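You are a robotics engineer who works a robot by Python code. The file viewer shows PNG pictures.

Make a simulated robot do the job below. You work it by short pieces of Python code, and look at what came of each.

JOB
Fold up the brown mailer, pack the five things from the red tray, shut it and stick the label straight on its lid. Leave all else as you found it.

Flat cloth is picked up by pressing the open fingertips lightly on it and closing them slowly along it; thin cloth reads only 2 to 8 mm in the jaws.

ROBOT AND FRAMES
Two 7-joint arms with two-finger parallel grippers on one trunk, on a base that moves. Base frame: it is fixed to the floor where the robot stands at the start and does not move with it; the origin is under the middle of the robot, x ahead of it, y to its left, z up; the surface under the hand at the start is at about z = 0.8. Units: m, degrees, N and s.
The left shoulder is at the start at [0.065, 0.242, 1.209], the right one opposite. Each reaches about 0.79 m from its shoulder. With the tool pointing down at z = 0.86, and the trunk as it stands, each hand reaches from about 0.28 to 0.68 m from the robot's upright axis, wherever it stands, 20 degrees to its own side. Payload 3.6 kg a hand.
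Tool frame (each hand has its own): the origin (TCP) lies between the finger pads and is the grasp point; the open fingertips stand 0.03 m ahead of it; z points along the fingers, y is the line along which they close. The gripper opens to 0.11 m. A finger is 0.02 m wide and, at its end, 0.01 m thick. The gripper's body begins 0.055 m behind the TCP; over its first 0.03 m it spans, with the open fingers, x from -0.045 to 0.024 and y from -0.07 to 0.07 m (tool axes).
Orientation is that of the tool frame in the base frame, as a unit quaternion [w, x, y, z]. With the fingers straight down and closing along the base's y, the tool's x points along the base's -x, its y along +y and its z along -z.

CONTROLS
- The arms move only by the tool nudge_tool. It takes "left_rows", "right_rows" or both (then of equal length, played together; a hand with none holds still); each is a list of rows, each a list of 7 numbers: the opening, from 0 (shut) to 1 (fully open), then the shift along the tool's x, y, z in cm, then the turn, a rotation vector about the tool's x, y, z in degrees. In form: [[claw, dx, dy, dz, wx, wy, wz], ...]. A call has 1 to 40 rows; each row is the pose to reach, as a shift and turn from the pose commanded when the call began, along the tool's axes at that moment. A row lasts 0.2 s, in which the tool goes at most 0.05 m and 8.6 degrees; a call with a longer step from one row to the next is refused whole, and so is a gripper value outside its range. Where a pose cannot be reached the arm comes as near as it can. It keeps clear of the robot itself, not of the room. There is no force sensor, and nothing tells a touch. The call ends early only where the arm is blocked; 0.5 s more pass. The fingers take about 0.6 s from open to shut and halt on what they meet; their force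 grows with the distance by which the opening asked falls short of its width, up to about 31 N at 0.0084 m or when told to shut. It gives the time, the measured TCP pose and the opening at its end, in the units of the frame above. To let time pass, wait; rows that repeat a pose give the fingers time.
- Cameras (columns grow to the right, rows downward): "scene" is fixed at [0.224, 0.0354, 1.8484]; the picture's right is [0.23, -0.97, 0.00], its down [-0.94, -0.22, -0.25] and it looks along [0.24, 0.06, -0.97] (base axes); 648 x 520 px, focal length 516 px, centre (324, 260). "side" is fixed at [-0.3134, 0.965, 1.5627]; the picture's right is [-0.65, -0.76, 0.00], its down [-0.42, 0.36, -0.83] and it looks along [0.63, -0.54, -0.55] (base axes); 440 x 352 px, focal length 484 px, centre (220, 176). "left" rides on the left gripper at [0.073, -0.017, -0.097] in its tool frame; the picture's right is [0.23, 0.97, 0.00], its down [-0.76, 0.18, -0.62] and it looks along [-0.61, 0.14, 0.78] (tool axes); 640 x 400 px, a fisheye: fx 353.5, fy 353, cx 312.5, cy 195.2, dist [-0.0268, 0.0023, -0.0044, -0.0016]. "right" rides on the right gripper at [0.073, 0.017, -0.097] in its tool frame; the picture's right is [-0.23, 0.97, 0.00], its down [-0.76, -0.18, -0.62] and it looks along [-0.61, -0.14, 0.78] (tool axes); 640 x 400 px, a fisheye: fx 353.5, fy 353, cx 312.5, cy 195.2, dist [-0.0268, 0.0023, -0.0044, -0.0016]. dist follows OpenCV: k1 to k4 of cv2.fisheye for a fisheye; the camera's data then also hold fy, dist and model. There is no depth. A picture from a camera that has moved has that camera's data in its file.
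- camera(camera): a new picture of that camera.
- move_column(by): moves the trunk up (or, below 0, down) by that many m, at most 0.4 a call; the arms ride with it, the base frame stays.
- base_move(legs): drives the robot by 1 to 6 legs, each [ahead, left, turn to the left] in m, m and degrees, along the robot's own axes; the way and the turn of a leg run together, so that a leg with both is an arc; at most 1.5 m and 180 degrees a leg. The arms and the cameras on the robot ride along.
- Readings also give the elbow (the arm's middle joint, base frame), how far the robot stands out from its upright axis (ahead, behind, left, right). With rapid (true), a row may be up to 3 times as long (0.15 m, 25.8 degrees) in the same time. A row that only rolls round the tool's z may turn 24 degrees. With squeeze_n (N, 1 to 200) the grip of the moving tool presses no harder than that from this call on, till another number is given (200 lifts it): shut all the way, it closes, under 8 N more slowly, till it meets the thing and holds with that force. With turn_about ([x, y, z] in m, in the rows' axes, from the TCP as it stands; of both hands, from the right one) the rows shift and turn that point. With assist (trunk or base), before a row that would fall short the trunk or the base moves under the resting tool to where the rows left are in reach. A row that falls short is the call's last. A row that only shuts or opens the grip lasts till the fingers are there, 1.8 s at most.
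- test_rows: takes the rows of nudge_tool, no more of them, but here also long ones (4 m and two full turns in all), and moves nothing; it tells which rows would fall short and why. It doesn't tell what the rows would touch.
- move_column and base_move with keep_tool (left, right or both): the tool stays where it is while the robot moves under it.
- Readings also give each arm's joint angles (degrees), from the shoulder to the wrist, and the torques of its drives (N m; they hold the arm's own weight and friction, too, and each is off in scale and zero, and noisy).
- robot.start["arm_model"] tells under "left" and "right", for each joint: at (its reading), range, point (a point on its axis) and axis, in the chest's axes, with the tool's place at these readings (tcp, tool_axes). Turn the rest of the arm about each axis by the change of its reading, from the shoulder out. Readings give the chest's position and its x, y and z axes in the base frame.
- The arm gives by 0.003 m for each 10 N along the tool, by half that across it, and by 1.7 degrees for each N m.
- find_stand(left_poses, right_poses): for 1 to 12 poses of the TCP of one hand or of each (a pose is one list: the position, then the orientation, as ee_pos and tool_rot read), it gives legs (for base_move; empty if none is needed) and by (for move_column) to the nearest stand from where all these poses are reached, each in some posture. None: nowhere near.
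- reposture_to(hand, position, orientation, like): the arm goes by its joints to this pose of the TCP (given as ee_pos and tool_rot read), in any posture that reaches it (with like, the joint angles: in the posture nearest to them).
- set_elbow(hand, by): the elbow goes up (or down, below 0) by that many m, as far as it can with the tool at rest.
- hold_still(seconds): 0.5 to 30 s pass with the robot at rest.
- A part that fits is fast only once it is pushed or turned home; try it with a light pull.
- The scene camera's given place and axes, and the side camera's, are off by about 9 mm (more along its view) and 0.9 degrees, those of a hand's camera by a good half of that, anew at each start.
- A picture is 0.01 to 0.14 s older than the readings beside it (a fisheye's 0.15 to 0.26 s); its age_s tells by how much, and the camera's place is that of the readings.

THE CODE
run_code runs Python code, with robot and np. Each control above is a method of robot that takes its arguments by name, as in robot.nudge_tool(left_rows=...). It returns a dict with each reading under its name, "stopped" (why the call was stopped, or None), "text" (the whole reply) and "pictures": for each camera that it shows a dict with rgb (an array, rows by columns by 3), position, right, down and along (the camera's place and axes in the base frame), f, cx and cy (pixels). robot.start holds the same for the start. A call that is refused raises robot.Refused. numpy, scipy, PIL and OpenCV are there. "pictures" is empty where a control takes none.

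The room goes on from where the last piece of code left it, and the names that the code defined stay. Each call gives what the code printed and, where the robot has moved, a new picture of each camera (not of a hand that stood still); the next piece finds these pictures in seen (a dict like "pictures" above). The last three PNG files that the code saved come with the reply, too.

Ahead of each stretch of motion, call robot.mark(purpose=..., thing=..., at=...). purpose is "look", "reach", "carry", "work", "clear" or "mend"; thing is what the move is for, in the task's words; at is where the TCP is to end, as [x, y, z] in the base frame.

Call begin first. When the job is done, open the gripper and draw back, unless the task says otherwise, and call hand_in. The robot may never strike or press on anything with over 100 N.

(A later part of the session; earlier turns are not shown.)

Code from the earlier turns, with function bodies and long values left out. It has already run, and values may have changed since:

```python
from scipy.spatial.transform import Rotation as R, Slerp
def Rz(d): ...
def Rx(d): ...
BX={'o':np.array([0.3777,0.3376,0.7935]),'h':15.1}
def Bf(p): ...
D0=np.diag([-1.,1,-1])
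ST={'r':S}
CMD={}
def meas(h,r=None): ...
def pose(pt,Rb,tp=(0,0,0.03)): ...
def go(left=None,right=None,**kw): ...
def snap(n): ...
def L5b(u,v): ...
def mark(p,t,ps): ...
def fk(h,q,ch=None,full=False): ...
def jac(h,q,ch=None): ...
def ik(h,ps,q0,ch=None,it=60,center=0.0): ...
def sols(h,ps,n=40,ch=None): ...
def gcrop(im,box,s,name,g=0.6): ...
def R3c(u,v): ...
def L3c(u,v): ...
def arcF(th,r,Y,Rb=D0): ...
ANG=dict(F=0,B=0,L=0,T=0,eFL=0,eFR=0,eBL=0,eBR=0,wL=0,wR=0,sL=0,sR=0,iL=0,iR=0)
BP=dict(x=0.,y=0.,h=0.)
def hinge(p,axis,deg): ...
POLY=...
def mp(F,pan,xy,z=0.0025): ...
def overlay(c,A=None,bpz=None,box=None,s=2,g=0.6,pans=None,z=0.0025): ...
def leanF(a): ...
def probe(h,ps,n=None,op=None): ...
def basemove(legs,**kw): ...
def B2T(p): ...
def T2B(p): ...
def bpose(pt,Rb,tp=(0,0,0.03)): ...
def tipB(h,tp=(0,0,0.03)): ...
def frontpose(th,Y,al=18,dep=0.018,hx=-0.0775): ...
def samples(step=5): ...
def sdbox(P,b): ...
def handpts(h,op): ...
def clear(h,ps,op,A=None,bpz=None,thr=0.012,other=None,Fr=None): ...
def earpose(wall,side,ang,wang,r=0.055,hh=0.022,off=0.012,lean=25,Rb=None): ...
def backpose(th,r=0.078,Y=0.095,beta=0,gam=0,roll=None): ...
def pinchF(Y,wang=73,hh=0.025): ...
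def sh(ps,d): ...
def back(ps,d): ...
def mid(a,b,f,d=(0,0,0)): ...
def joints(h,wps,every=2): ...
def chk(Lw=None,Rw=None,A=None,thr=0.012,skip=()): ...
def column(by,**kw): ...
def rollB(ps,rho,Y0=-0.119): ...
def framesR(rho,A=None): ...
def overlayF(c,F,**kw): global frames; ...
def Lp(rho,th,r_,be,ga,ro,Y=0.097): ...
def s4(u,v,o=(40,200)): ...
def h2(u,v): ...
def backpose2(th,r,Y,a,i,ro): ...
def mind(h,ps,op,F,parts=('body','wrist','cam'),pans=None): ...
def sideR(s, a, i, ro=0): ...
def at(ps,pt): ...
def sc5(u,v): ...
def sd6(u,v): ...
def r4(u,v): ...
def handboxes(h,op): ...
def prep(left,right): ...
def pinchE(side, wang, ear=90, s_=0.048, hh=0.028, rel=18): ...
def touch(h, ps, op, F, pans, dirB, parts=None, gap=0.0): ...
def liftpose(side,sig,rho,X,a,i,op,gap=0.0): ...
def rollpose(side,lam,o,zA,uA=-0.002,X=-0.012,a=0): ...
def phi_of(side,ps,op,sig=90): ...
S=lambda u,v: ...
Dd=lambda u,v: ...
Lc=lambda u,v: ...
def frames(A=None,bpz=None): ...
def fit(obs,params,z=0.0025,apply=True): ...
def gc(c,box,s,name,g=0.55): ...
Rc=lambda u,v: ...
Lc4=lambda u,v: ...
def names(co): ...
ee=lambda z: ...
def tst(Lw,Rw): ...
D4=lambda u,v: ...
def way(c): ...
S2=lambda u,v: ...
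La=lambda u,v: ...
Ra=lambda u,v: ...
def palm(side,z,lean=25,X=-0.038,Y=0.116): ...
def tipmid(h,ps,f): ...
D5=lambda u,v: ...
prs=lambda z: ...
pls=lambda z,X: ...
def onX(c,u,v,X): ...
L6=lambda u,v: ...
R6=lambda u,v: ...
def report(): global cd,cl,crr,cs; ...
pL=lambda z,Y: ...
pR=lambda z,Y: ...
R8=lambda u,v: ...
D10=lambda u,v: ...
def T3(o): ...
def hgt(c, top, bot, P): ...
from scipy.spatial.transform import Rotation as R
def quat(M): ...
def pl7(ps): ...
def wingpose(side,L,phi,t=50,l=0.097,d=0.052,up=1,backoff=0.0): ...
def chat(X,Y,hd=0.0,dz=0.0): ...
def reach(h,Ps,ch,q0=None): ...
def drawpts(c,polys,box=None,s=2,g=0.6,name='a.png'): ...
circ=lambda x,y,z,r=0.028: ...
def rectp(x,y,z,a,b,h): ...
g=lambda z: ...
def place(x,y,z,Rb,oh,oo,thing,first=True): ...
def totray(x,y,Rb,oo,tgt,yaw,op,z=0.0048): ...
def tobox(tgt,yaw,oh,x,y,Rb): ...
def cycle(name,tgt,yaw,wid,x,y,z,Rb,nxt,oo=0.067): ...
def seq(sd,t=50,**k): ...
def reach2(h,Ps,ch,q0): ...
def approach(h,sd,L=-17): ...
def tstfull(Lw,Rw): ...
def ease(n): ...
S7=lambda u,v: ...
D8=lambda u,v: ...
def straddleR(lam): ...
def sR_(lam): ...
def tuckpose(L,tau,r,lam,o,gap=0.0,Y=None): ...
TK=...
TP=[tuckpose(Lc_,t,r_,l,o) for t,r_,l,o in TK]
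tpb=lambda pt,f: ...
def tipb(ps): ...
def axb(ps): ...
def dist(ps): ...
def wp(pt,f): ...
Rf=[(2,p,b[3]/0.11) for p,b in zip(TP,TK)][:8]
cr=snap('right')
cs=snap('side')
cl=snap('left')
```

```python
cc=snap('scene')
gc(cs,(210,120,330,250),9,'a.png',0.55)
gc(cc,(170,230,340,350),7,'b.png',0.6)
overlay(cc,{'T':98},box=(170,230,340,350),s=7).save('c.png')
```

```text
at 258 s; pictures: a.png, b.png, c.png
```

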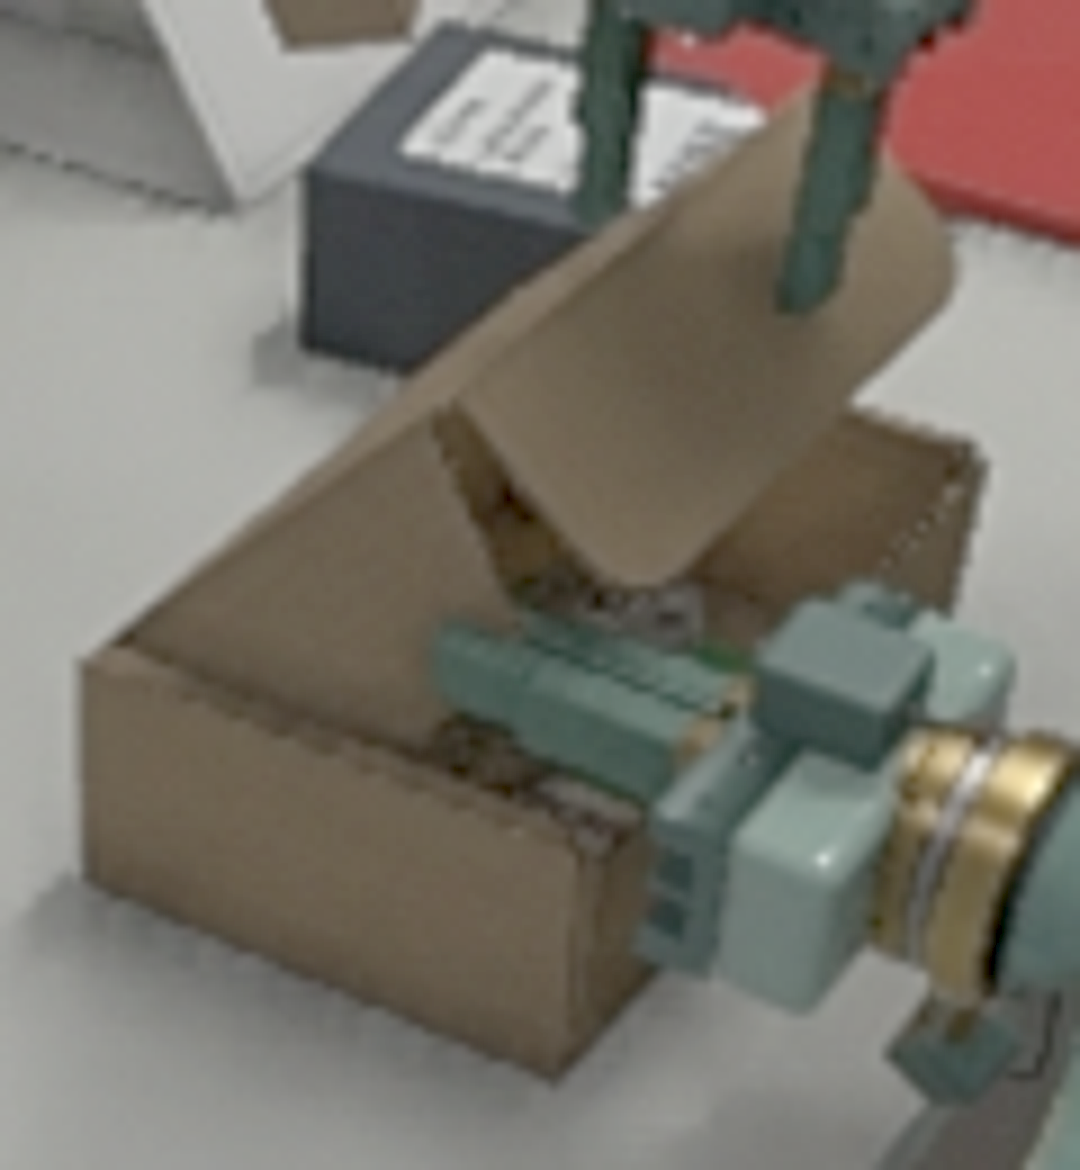

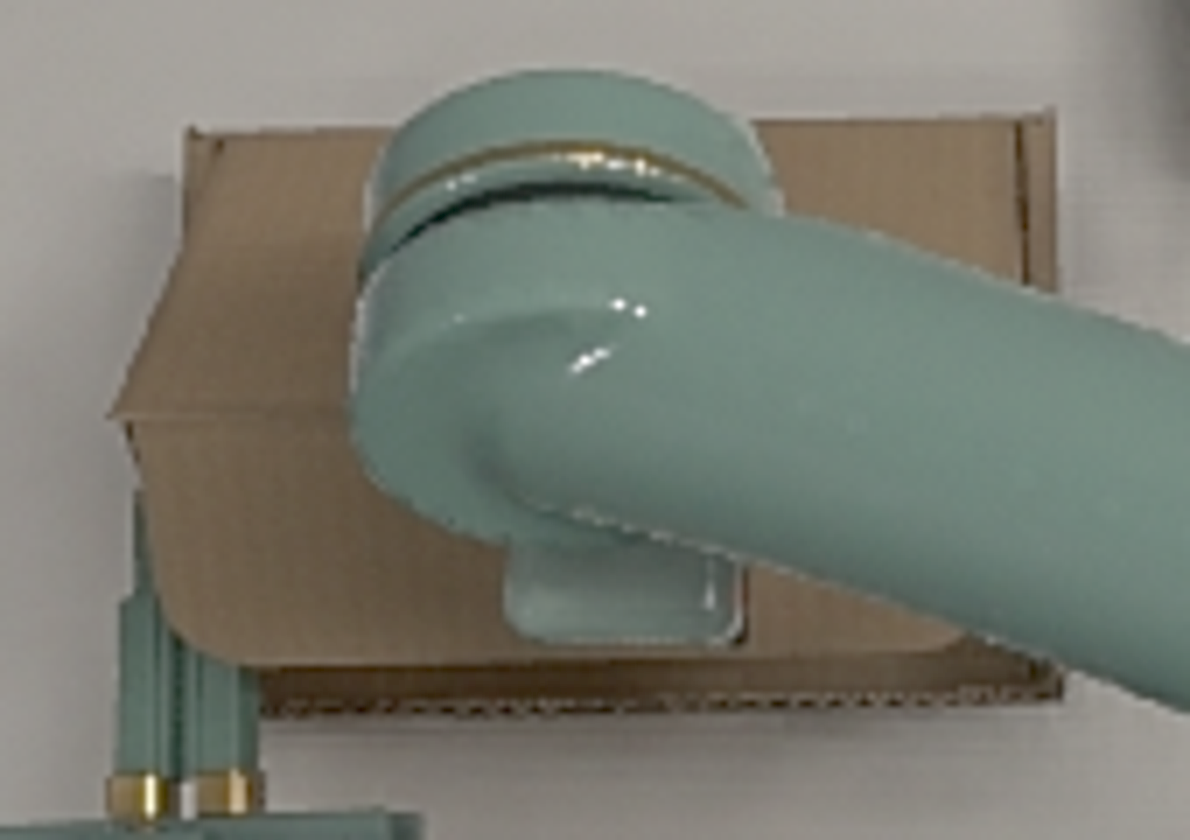

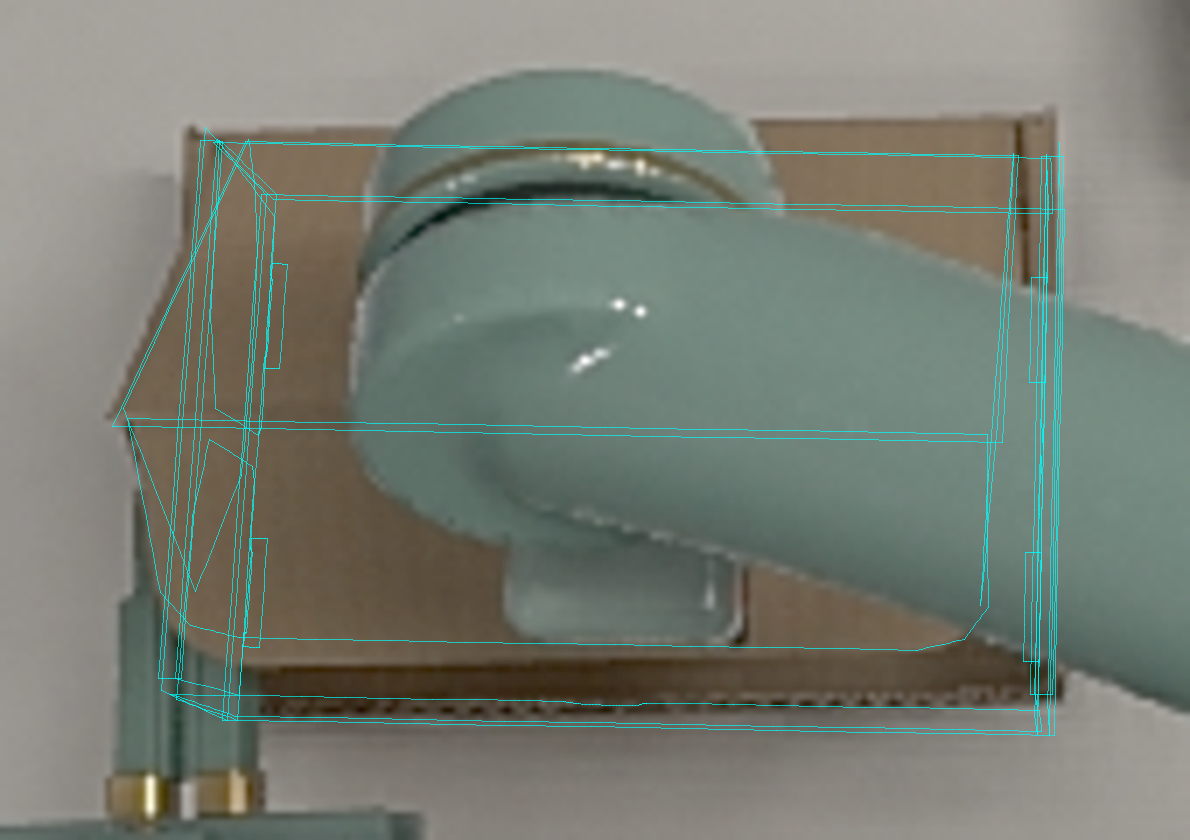

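```python
print(POLY['F'],POLY['sL'],POLY['B'],POLY['L'])
S7=lambda u,v:(170+u/7-.5,230+v/7-.5);S9=lambda u,v:(210+u/9-.5,120+v/9-.5);H2=lambda u,v:(u/2-.5,v/2-.5)
obs=[(cc,'B',(155.5,115.5),S7(197,133),0),(cc,'B',(155.5,-115.5),S7(1047,115),0),(cc,'L',(304,106.5),S7(108,417),0),(cc,'F',(-154.5,-115.5),S7(1050,698),0.0012),
(cc,'T',(375,85),S7(235,666),0),(cc,'T',(375,-85),S7(930,652),0),
(cs,'sL',(77.5,119),S9(85,878),0),(cs,'sL',(-77.5,119),S9(553,1080),0),(cs,'sL',(77.5,196.5),S9(80,665),0),(cs,'L',(304,106.5),S9(437,415),0),(cs,'F',(-154.5,-115.5),S9(978,452),0),(cs,'T',(375,85),S9(665,583),0),
(cl,'F',(-154.5,115.5),H2(822,304),0)]
ANG['T']=92
fit(obs,['x','y','h','L','T'],apply=False)
fit(obs,['x','y','h','L','T','p','r','z'],apply=False)
```

```text
[(-77.5, -115.5), (-153.5, -115.5), (-153.5, -11), (-146, -8), (-143, 0), (-146, 8), (-153.5, 11), (-153.5, 115.5), (-77.5, 115.5)] [(-77.5, 119), (-77.5, 196.5), (77.5, 196.5), (77.5, 119)] [(77.5, -115.5), (154, -115.5), (154, 115.5), (77.5, 115.5)] [(155.5, -106.5), (304, -106.5), (304, 106.5), (155.5, 106.5)]
{'x': -32.6, 'y': -125.6, 'h': -0.6, 'L': 38.6, 'T': 91.1} res [ -0.2   1.9  -1.8   1.6  -0.1   0.1  -0.4  -0.9   0.1   0.3  -1.1  -0.1   0.4   1.4   1.7   1.7   0.9   0.3   0.6  -1.7   1.2   0.8  -0.1   0.2   0.  -10.7]
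{'x': -32.6, 'y': -123.4, 'h': -1.1, 'L': 40.2, 'T': 91.2, 'p': 0.6, 'r': 0.6, 'z': 2.2} res [-0.9  0.6 -2.1  1.7 -0.5  0.1 -1.5 -0.9 -0.7 -0.  -1.9  0.6 -0.3  0.8  0.8  0.8  0.  -0.7  0.5 -2.   1.   0.6 -0.7  0.5 -0.9 -0.3]
at 258 s; pictures: none, as the robot has not moved
```

```python
fit(obs,['x','y','h','L','T','p','r','z'],apply=True)
def tipedges(ps,o):
    F=frames();out=[]
    for s,pan in((1,'T'),(-1,'L')):
        P=Bf(ps[0]+ps[1]@np.array([0,s*o/2,0.03]));q=(np.linalg.inv(F[pan])@np.r_[P,1])[:3]*1000
        out.append((pan,np.round([abs(q[0]-304),q[1],-q[2]],1).tolist()))
    return out
print('meas',tipedges(meas('right'),0.0548));print('cmd',tipedges(CMD['right'],0.054))
def wedge(L,tau,r,d,Y=-0.028,A=None,bpz=None):
    F=frames({'L':L,'T':tau,**(A or {})},bpz)
    a=(F['T']@np.array([0.304+r,Y,0,1]))[:3];b=(F['L']@np.array([0.304-d,Y,0,1]))[:3]
    y=(a-b)/np.linalg.norm(a-b);xx=-F['L'][:3,1];M=np.array([xx,y,np.cross(xx,y)]).T
    return pose((a+b)/2,M),np.linalg.norm(a-b)
for tau,r_,d_ in((91,0.038,0.038),(100,0.038,0.038),(110,0.038,0.038)):
    ps,o=wedge(40.2,tau,r_,d_);print(tau,tipb(ps),axb(ps),round(o,4),clear('left',meas('left'),0.02,{'T':tau},thr=0.012))
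print(tipb(CMD['right']),axb(CMD['right']),tipb(meas('right')))
print(hinge((0,0),(0,-1,0),90))
```

```text
{'x': -32.6, 'y': -123.4, 'h': -1.1, 'L': 40.2, 'T': 91.2, 'p': 0.6, 'r': 0.6, 'z': 2.2} res [-0.9  0.6 -2.1  1.7 -0.5  0.1 -1.5 -0.9 -0.7 -0.  -1.9  0.6 -0.3  0.8  0.8  0.8  0.  -0.7  0.5 -2.   1.   0.6 -0.7  0.5 -0.9 -0.3]
meas [('T', [38.1, -29.8, -1.5]), ('L', [33.8, -31.5, 4.6])]
cmd [('T', [40.5, -28.1, -3.4]), ('L', [35.2, -29.9, 1.6])]
91 [-25. -30. 165.] [[-0.0, -1.0, -0.01], [-1.0, -0.0, 0.05], [-0.05, 0.01, -1.0]] 0.0551 ['f+tip/wL:1', 'f+/wL:3', 'f-tip/wL:-2', 'f-/wL:1', 'table:11']
100 [-22. -30. 163.] [[-0.0, -1.0, -0.01], [-1.0, 0.0, -0.03], [0.03, 0.01, -1.0]] 0.0508 ['f-/T:7', 'f+tip/wL:1', 'f+/wL:3', 'f-tip/wL:-2', 'f-/wL:1', 'table:11']
110 [-20. -30. 161.] [[-0.0, -1.0, -0.01], [-0.99, 0.0, -0.12], [0.12, 0.01, -0.99]] 0.0456 ['f+tip/T:9', 'f+/T:9', 'f-tip/T:3', 'f-/T:0', 'f+tip/wL:1', 'f+/wL:3', 'f-tip/wL:-2', 'f-/wL:1', 'table:11']
[-25. -31. 164.] [[-0.03, -1.0, -0.0], [-1.0, 0.03, -0.09], [0.09, -0.0, -1.0]] [-24. -32. 167.]
[[ 0.     -0.     -1.      0.0013]
 [ 0.      1.     -0.      0.    ]
 [ 1.      0.      0.      0.0012]
 [ 0.      0.      0.      1.    ]]
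at 258 s; pictures: none, as the robot has not moved
```

```python
OFFR=np.array([0.001,-0.0005,0.0025])
def wcmd(L,tau,r=0.038,d=0.038,bpz=None):
    ps,o=wedge(L,tau,r,d,bpz=bpz);return sh(ps,-OFFR),(o-0.0045)/0.11
flat={'p':0,'r':0,'z':0}
w1,o1=wcmd(40.2,100);w2,o2=wcmd(40.2,110,bpz={'p':0.3,'r':0.3,'z':0.001})
Rw=[(3,w1,o1),(6,w1,o1),(3,w2,o2)]
MLa=Rz(-BP['h']-BX['h'])@CMD['left'][1];MLw=Rx(-20)@Rz(-90)@D0;print(np.round(MLw.T,2))
sll=Slerp([0,1],R.from_matrix([MLa,MLw]))
def wl(pt,f): return bpose(np.array(pt)/1e3,sll(f).as_matrix())
c0L=(CMD['left'][0],CMD['left'][1]);print(tipb(c0L))
Lw=[(3,c0L,0),(2,sh(c0L,(0,0.002,-0.001)),0.13),(3,wl((-98,110,114),0),0.13),(3,wl((-90,165,125),0.08),0.2),(5,wl((-30,205,150),0.5),0.3),(5,wl((-10,190,150),1),0.4)]
chk(Lw,Rw,lambda i:{'T':100 if i<9 else 110},thr=0.012,skip=('f+tip/wL','f-tip/wL','f+/wL','f-/wL'))
t=tstfull(Lw,Rw);print(t[0],t[2])
T,n=prep(Lw,Rw);ql=np.array(ST['r']['left_joint angles'])
for i,o in enumerate(reach2('left',[(t[0],t[1]) for t in T['left']]+[bpose((0.03,0,0.081),MLw)],None,ql)): print(i+1,o)
```

```text
[[-0.    0.94 -0.34]
 [ 1.    0.   -0.  ]
 [ 0.   -0.34 -0.94]]
[-31. 103. 116.]
1 left ['f-/T:9', 'table:10']
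1 right ['f-tip/L:1', 'f+tip/T:1']
2 left ['f-/T:9', 'table:10']
2 right ['f-tip/L:-1', 'f+tip/T:-1']
3 left ['f-/T:9', 'table:10']
3 right ['f-tip/L:-2', 'f+tip/T:-1']
4 left ['f-/T:9', 'table:10']
4 right ['f-tip/L:-3', 'f+tip/T:-1']
5 left ['f-/T:9', 'table:9']
5 right ['f-tip/L:-3', 'f+tip/T:-1']
6 left ['f-tip/T:12', 'table:9']
6 right ['f-tip/L:-3', 'f+tip/T:-1']
7 right ['f-tip/L:-3', 'f+tip/T:-1']
8 right ['f-tip/L:-3', 'f+tip/T:-1']
9 right ['f-tip/L:-3', 'f+tip/T:-1']
10 right ['f-tip/L:-3', 'f+tip/T:3']
11 right ['f-tip/L:-3', 'f+tip/T:0']
12 right ['f-tip/L:-3', 'f-/L:12', 'f+tip/T:-1']
13 right ['f-tip/L:-3', 'f-/L:11', 'f+tip/T:-1']
14 right ['f-tip/L:-3', 'f-/L:11', 'f+tip/T:-1']
15 right ['f-tip/L:-3', 'f-/L:11', 'f+tip/T:-1']
16 right ['f-tip/L:-3', 'f-/L:11', 'f+tip/T:-1']
17 right ['f-tip/L:-3', 'f-/L:11', 'f+tip/T:-1']
18 right ['f-tip/L:-3', 'f-/L:11', 'f+tip/T:-1']
19 right ['f-tip/L:-3', 'f-/L:11', 'f+tip/T:-1']
20 right ['f-tip/L:-3', 'f-/L:11', 'f+tip/T:-1']
21 right ['f-tip/L:-3', 'f-/L:11', 'f+tip/T:-1']
22 right ['f-tip/L:-3', 'f-/L:11', 'f+tip/T:-1']
23 right ['f-tip/L:-3', 'f-/L:11', 'f+tip/T:-1']
24 right ['f-tip/L:-3', 'f-/L:11', 'f+tip/T:-1']
25 right ['f-tip/L:-3', 'f-/L:11', 'f+tip/T:-1']
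26 right ['f-tip/L:-3', 'f-/L:11', 'f+tip/T:-1']
26 every row is in reach
1 (0, 0, [13, 20, -47, 112, -51, -60, 97], [-0.47, 0.2, 0.09])
2 (0, 0, [9, 16, -41, 112, -55, -53, 92], [-0.49, 0.18, 0.08])
3 (0, 0, [8, 15, -40, 112, -56, -52, 91], [-0.49, 0.18, 0.08])
4 (0, 0, [8, 15, -40, 112, -56, -51, 91], [-0.49, 0.18, 0.08])
5 (0, 0, [8, 15, -40, 112, -56, -51, 91], [-0.49, 0.18, 0.08])
6 (0, 0, [6, 16, -41, 114, -57, -52, 92], [-0.51, 0.18, 0.08])
7 (0, 0, [1, 18, -42, 118, -60, -54, 94], [-0.53, 0.19, 0.08])
8 (0, 0, [-1, 19, -43, 121, -61, -55, 95], [-0.55, 0.2, 0.08])
9 (0, 0, [-3, 21, -41, 123, -60, -53, 93], [-0.55, 0.21, 0.09])
10 (0, 0, [-5, 24, -36, 126, -54, -48, 86], [-0.56, 0.23, 0.1])
11 (0, 0, [-6, 27, -30, 129, -44, -43, 77], [-0.56, 0.24, 0.1])
12 (0, 0, [-5, 33, -27, 132, -30, -41, 67], [-0.55, 0.27, 0.12])
13 (0, 0, [-1, 40, -26, 133, -14, -42, 59], [-0.53, 0.3, 0.14])
14 (0, 0, [5, 48, -26, 133, 1, -43, 53], [-0.5, 0.34, 0.17])
15 (0, 0, [14, 57, -30, 132, 16, -42, 47], [-0.47, 0.37, 0.2])
16 (0, 0, [25, 63, -37, 129, 32, -40, 37], [-0.45, 0.38, 0.24])
17 (0, 0, [35, 66, -44, 126, 49, -40, 24], [-0.43, 0.39, 0.26])
18 (0, 0, [43, 66, -47, 122, 65, -44, 11], [-0.41, 0.39, 0.27])
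19 (0, 0, [48, 64, -48, 119, 78, -50, 1], [-0.4, 0.38, 0.28])
20 (0, 0, [52, 61, -49, 114, 90, -60, -6], [-0.38, 0.38, 0.27])
21 (0, 0, [58, 57, -50, 109, 99, -71, -10], [-0.36, 0.36, 0.28])
22 (0, 0, [64, 54, -54, 104, 106, -81, -13], [-0.34, 0.35, 0.28])
23 (0, 0, [70, 50, -58, 98, 113, -89, -15], [-0.31, 0.34, 0.29])
24 (0, 0, [75, 47, -62, 93, 118, -96, -16], [-0.3, 0.32, 0.3])
25 (0, 0, [78, 44, -66, 89, 122, -101, -17], [-0.28, 0.31, 0.31])
26 (0, 0, [81, 42, -68, 86, 124, -104, -18], [-0.27, 0.3, 0.32])
27 (0, 0, [74, 9, -63, 61, 103, -100, -16], [-0.22, 0.14, 0.27])
at 258 s; pictures: scene, side
```

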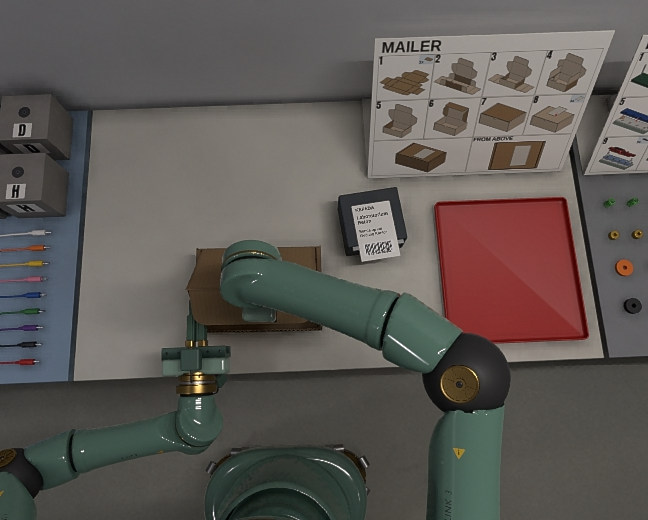

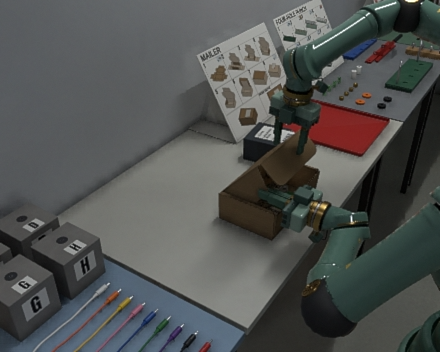

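```python
def mid(a,b,f): return (a[0]*(1-f)+b[0]*f,Slerp([0,1],R.from_matrix([a[1],b[1]]))(f).as_matrix())
c0R=(CMD['right'][0],CMD['right'][1])
Rw=[(1,mid(c0R,w1,0.5),(CMD['right'][2]+o1)/2),(1,w1,o1),(7,w1,o1),(1,mid(w1,w2,0.5),o1),(1,w2,o2)]
T,n=prep(Lw,Rw);print([round(t[2]*110,1) for t in T['right']])
mark('work','mailer lid (hold the flap bent, left hand lets go)',w2)
r=go(Lw,Rw)
cr=snap('right');cs=snap('side');cl=snap('left');cc=snap('scene')
overlay(cl,{'T':110},flat,s=2).save('a.png')
overlay(cs,{'T':110},flat,box=(200,100,360,260),s=6).save('b.png')
overlay(cc,{'T':110},flat,box=(170,230,340,350),s=6).save('c.png')
```

```text
[50.2, 46.4, 46.3, 46.3, 46.3, 46.3, 46.3, 46.3, 46.3, 46.3, 41.9, 41.1, 41.1, 41.1, 41.1, 41.1, 41.1, 41.1, 41.1, 41.1, 41.1, 41.1, 41.1, 41.1, 41.1, 41.1]
left tip(box mm) [-38.3  66.  151.6] meas-cmd [ 0.6 -0.8  1.6] rot [-0.  -0.4  0.1] open 0.0441 q [113.5, 40.4, -119.4, 85.7, 140.6, -70.5, -38.7] tq [16.48, -1.29, 6.64, -1.9, 0.34, 0.11, 0.01] elbow [-0.266  0.297  0.443]
right tip(box mm) [ -54.4 -152.6  159.4] meas-cmd [ 0.4 -1.3  2.1] rot [0.2 0.3 0.1] open 0.0412 q [113.9, 10.1, -114.1, 83.8, 125.1, -81.1, 3.8] tq [16.6, -0.71, 5.36, -4.6, -0.42, -0.21, -0.16] elbow [-0.214 -0.396  0.46 ]
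at 264 s; pictures: scene, right, left, side, a.png, b.png, c.png
```

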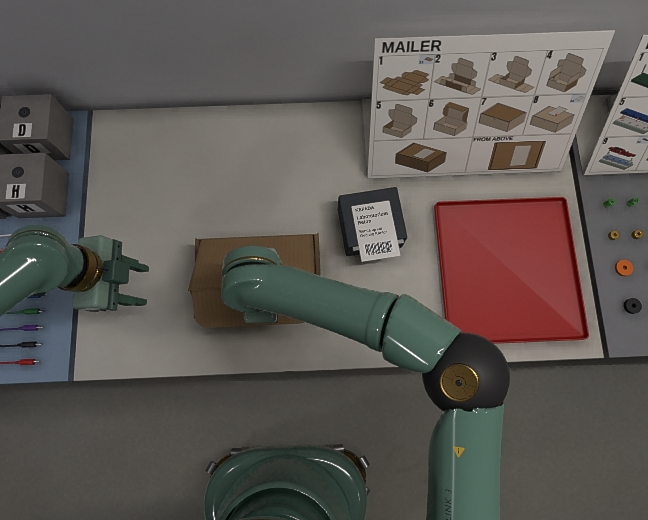

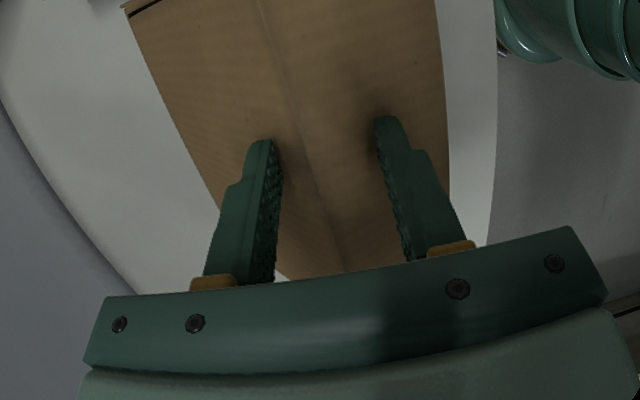

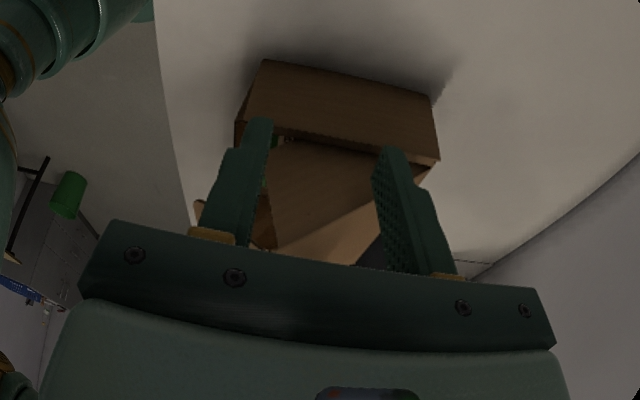

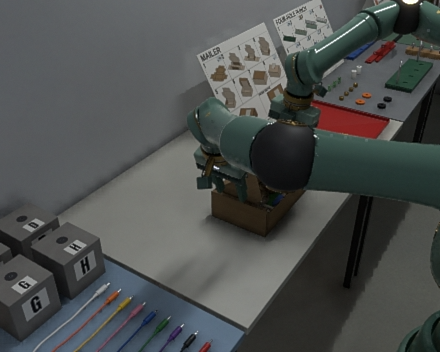

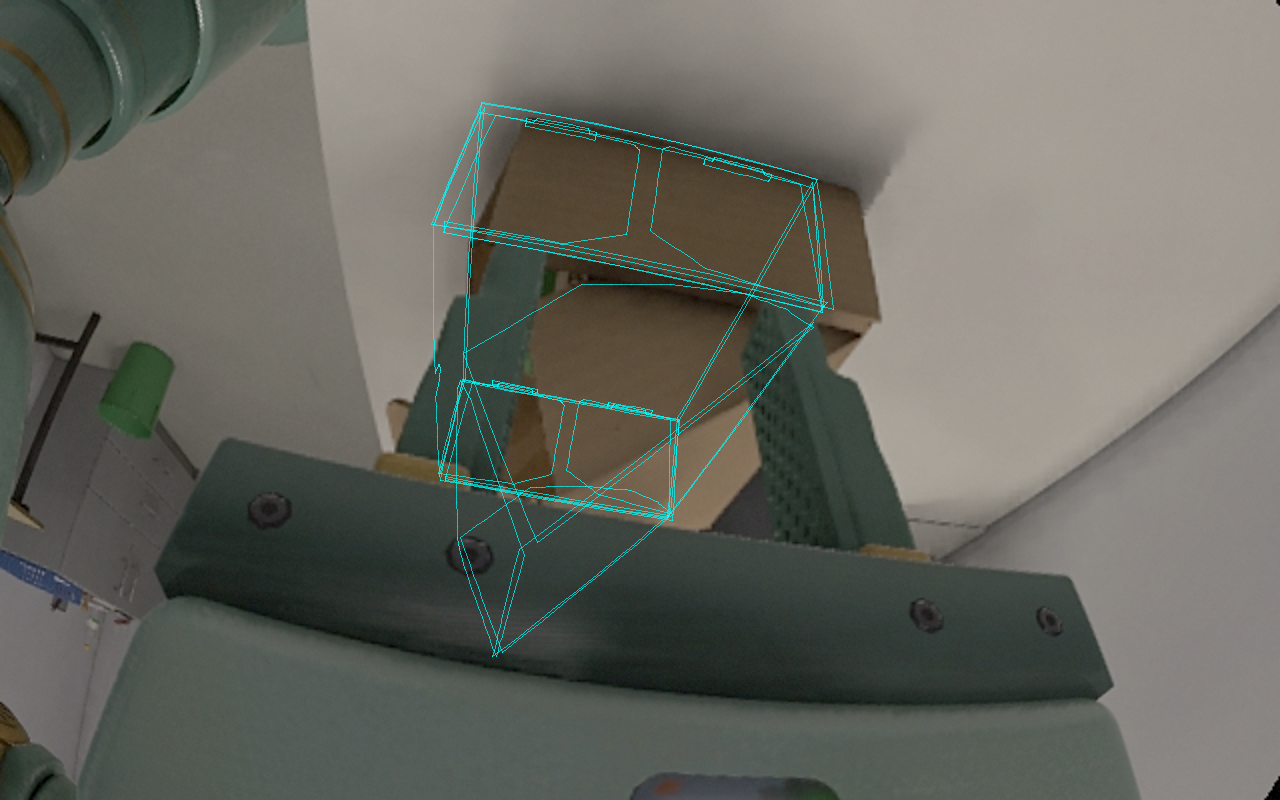

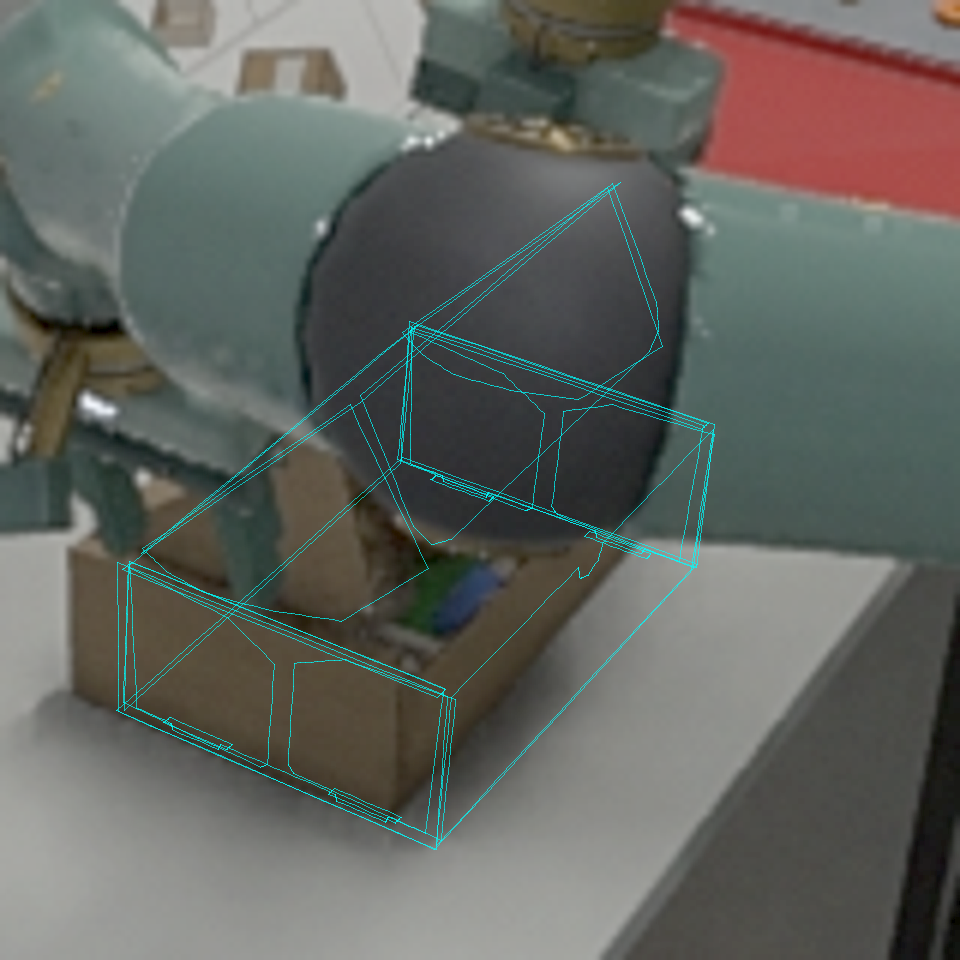

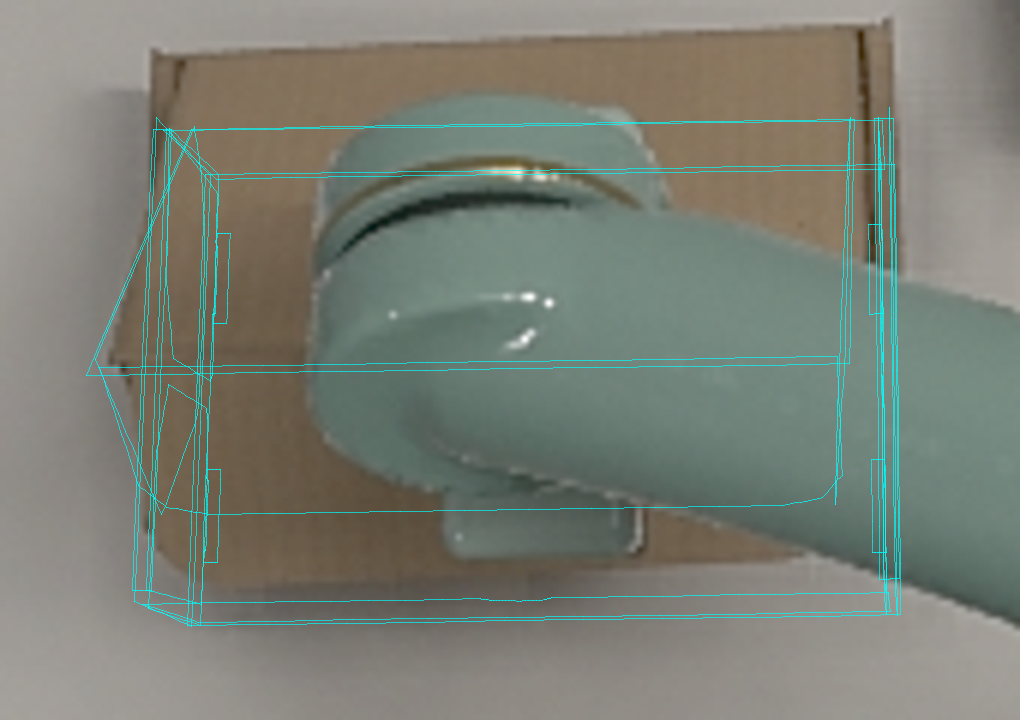

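```python
gc(cl,(160,30,480,290),4,'a.png',0.5)
gc(cc,(170,220,340,340),7,'b.png',0.6)
gc(cr,(100,0,520,300),3,'c.png',0.6)
print(ST['r']['text'])
```

```text
time: 264.2
left_ee_pos: [0.3194, 0.3962, 0.9798]
left_tool_rot: [0.139, 0.606, 0.776, -0.104]
left_opening: 0.0441
left_joint angles: [113.5, 40.4, -119.4, 85.7, 140.6, -70.5, -38.7]
left_joint torques: [16.48, -1.29, 6.64, -1.9, 0.34, 0.11, 0.01]
left_elbow: [0.042, 0.5497, 1.2426]
right_ee_pos: [0.3601, 0.1699, 0.9892]
right_tool_rot: [-0.049, 0.787, -0.614, 0.033]
right_opening: 0.0412
right_joint angles: [113.9, 10.1, -114.1, 83.8, 125.1, -81.1, 3.8]
right_joint torques: [16.6, -0.71, 5.36, -4.6, -0.42, -0.21, -0.16]
right_elbow: [0.2729, -0.1055, 1.2596]
left joints allow a turn about the tool's z of: [150.0, -230.0]
right joints allow a turn about the tool's z of: [190.0, -190.0]
trunk travel left (down, up): [-0.304, 0.459]
robot x, y, heading: [-0.1591, 0.0574, 15.2]
stands out: [0.609, 0.306, 0.502, 0.341]
chest position: [-0.1065, 0.0704, 1.1908]
chest axes: [[0.9554, 0.2583, -0.1435], [-0.261, 0.9653, -0.0002], [0.1385, 0.0376, 0.9896]]
at 264 s; pictures: a.png, b.png, c.png
```

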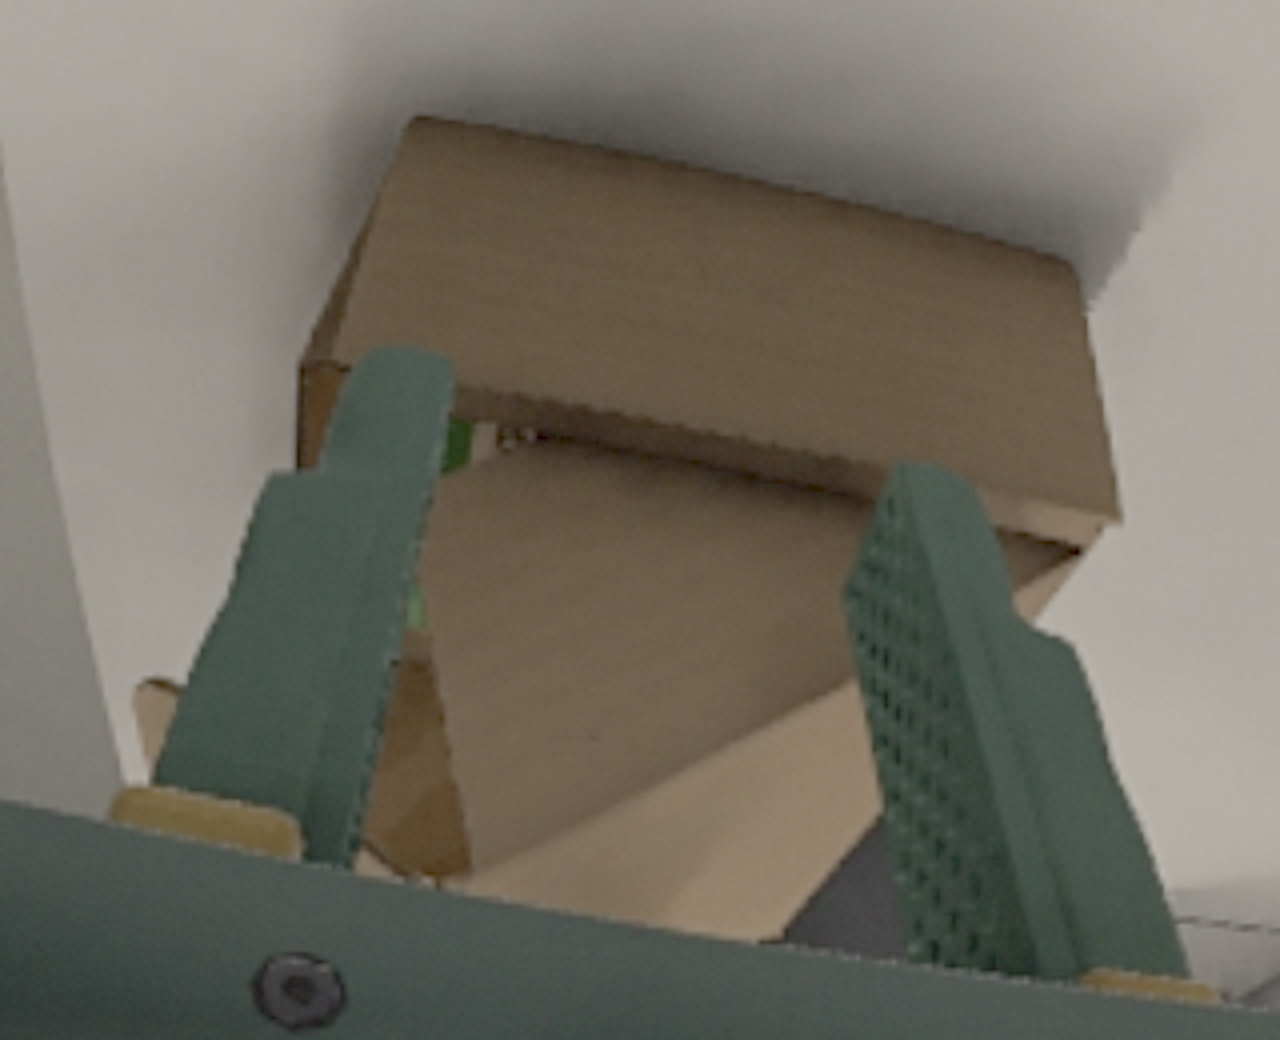

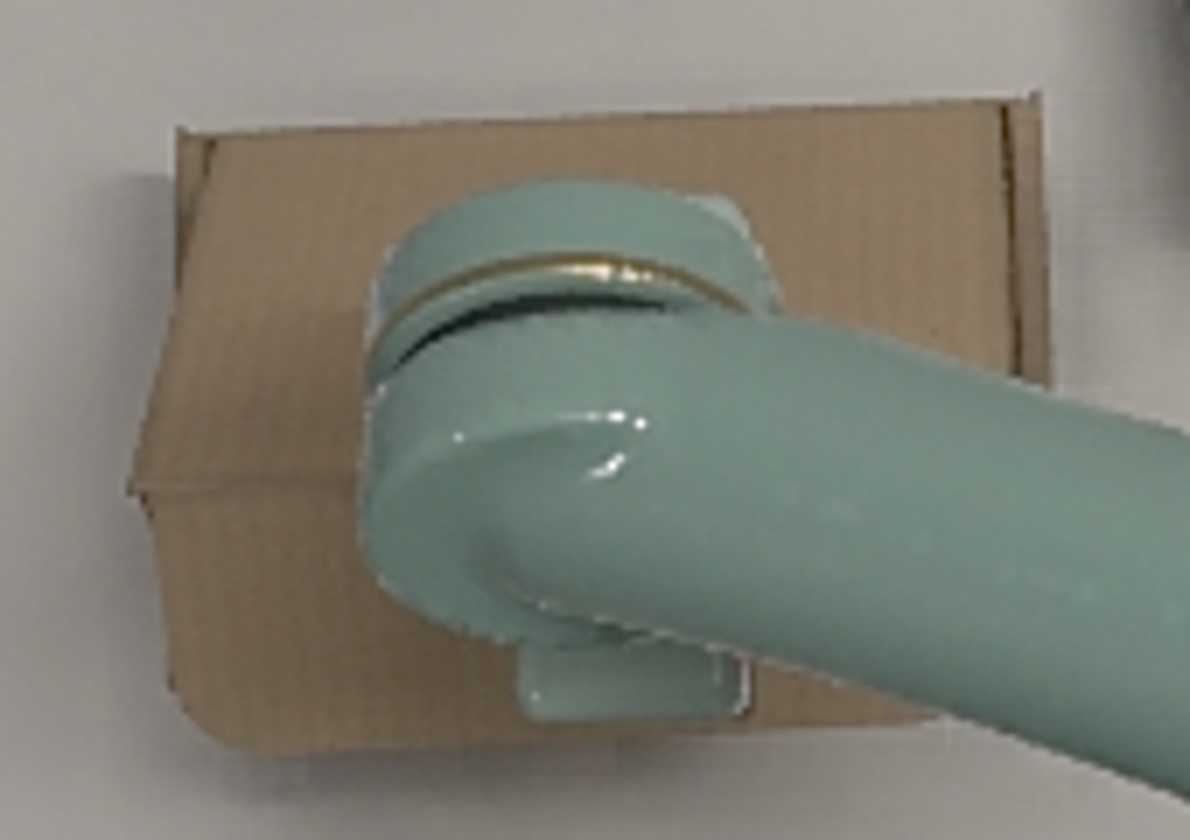

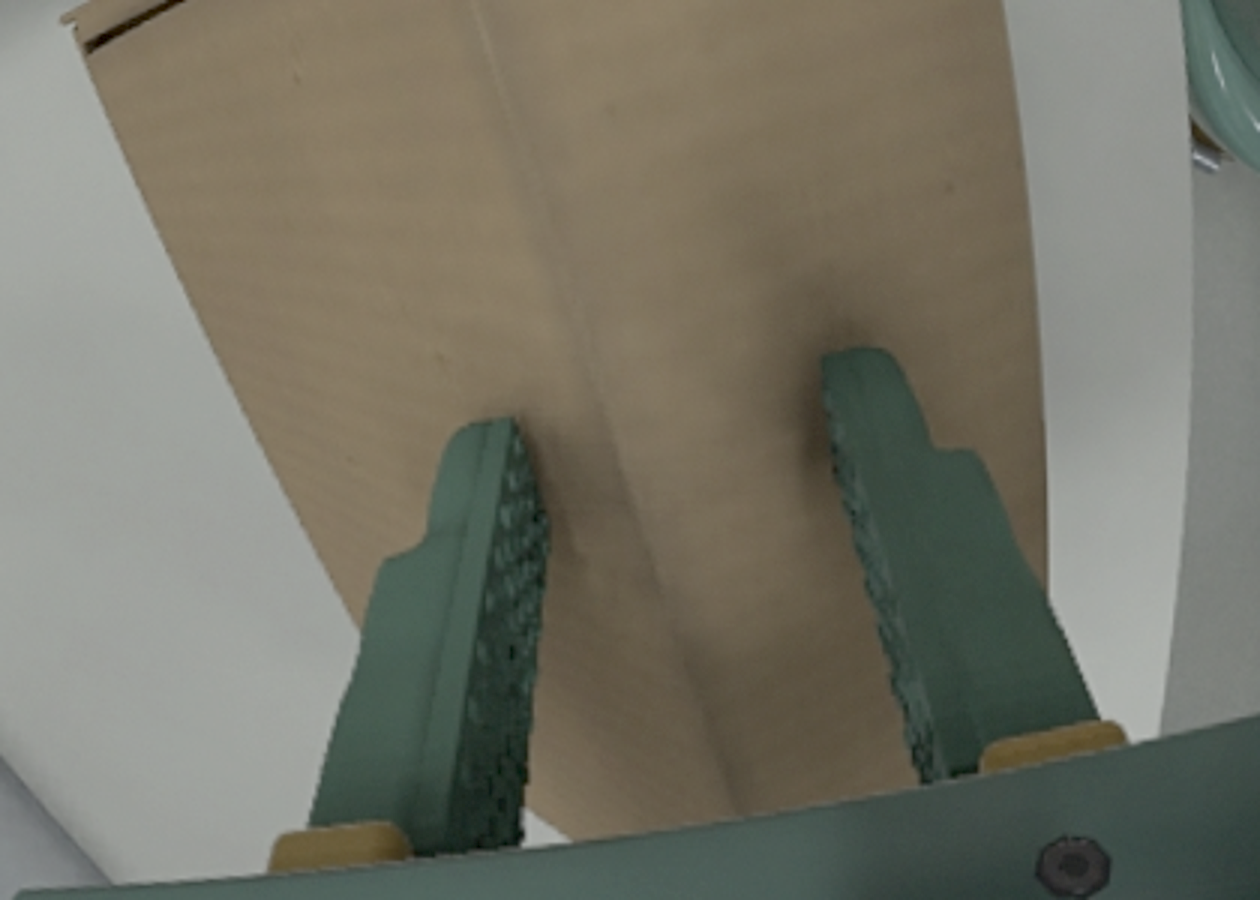

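```python
BP.update(flat)
S7=lambda u,v:(170+u/7-.5,220+v/7-.5);L4=lambda u,v:(160+u/4-.5,30+v/4-.5);R3=lambda u,v:(100+u/3-.5,v/3-.5);S6=lambda u,v:(200+u/6-.5,100+v/6-.5)
obs=[(cc,'B',(155.5,115.5),S7(190,134),0),(cc,'B',(155.5,-115.5),S7(1033,99),0),(cc,'L',(304,106.5),S7(127,491),0),
(cc,'T',(375,85),S7(245,755),0),(cc,'sL',(77.5,196.5),S7(177,128),0),(cc,'sR',(77.5,-196.5),S7(1041,91),0),
(cs,'sL',(77.5,119),S6(72,690),0),(cs,'sL',(-77.5,119),S6(393,815),0),(cs,'sL',(77.5,196.5),S6(68,550),0),
(cl,'sL',(-77.5,119),L4(412,116),0),(cl,'sL',(77.5,119),L4(1072,262),0),(cl,'sL',(77.5,196.5),L4(1120,520),0),(cl,'F',(-153.5,115.5),L4(301,363),0),(cl,'L',(298,106.5),L4(472,872),0),(cl,'T',(375,88),L4(137,690),0),
(cr,'sR',(77.5,-196.5),R3(60,20),0)]
ANG['T']=75;ANG['L']=50
fit(obs,['x','y','h','L','T','F','B'])
print('meas',tipedges(meas('right'),0.0412))
F=frames();print('C',T2B(mp(F,'L',(304,0),0))*1e3,'tip',T2B(mp(F,'T',(375,0),0))*1e3,'hinge',T2B(mp(F,'L',(155.5,0),0))*1e3,'Ftop',T2B(mp(F,'F',(-153.5,50),0.0025))*1e3,tipb(meas('right')))
overlay(cl,s=2).save('a.png');overlay(cr,s=2).save('b.png')
```

```text
{'x': -7.4, 'y': -126.6, 'h': 1.0, 'L': 50.2, 'T': 68.8, 'F': 85.4, 'B': 91.9} res [ 0.4  0.7 -0.9 -0.4  1.6  0.6  2.   1.  -0.1  1.1  0.4  0.1  0.6  1.3  0.4  1.8  0.9 -0.1  0.4 -0.7  1.  -1.5  1.  -1.6 -0.1  0.4  2.8  1.3 -0.7 -0.9 -0.4
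 -5. ]
meas [('T', [28.9, -24.4, 0.5]), ('L', [17.2, -25.9, 1.3])]
C [-41.4885   0.     171.3792] tip [-103.7798    0.      134.9328] hinge [75.7193  0.     80.195 ] Ftop [-82.3081  50.      77.1081] [-48. -25. 159.]
at 264 s; pictures: a.png, b.png
```

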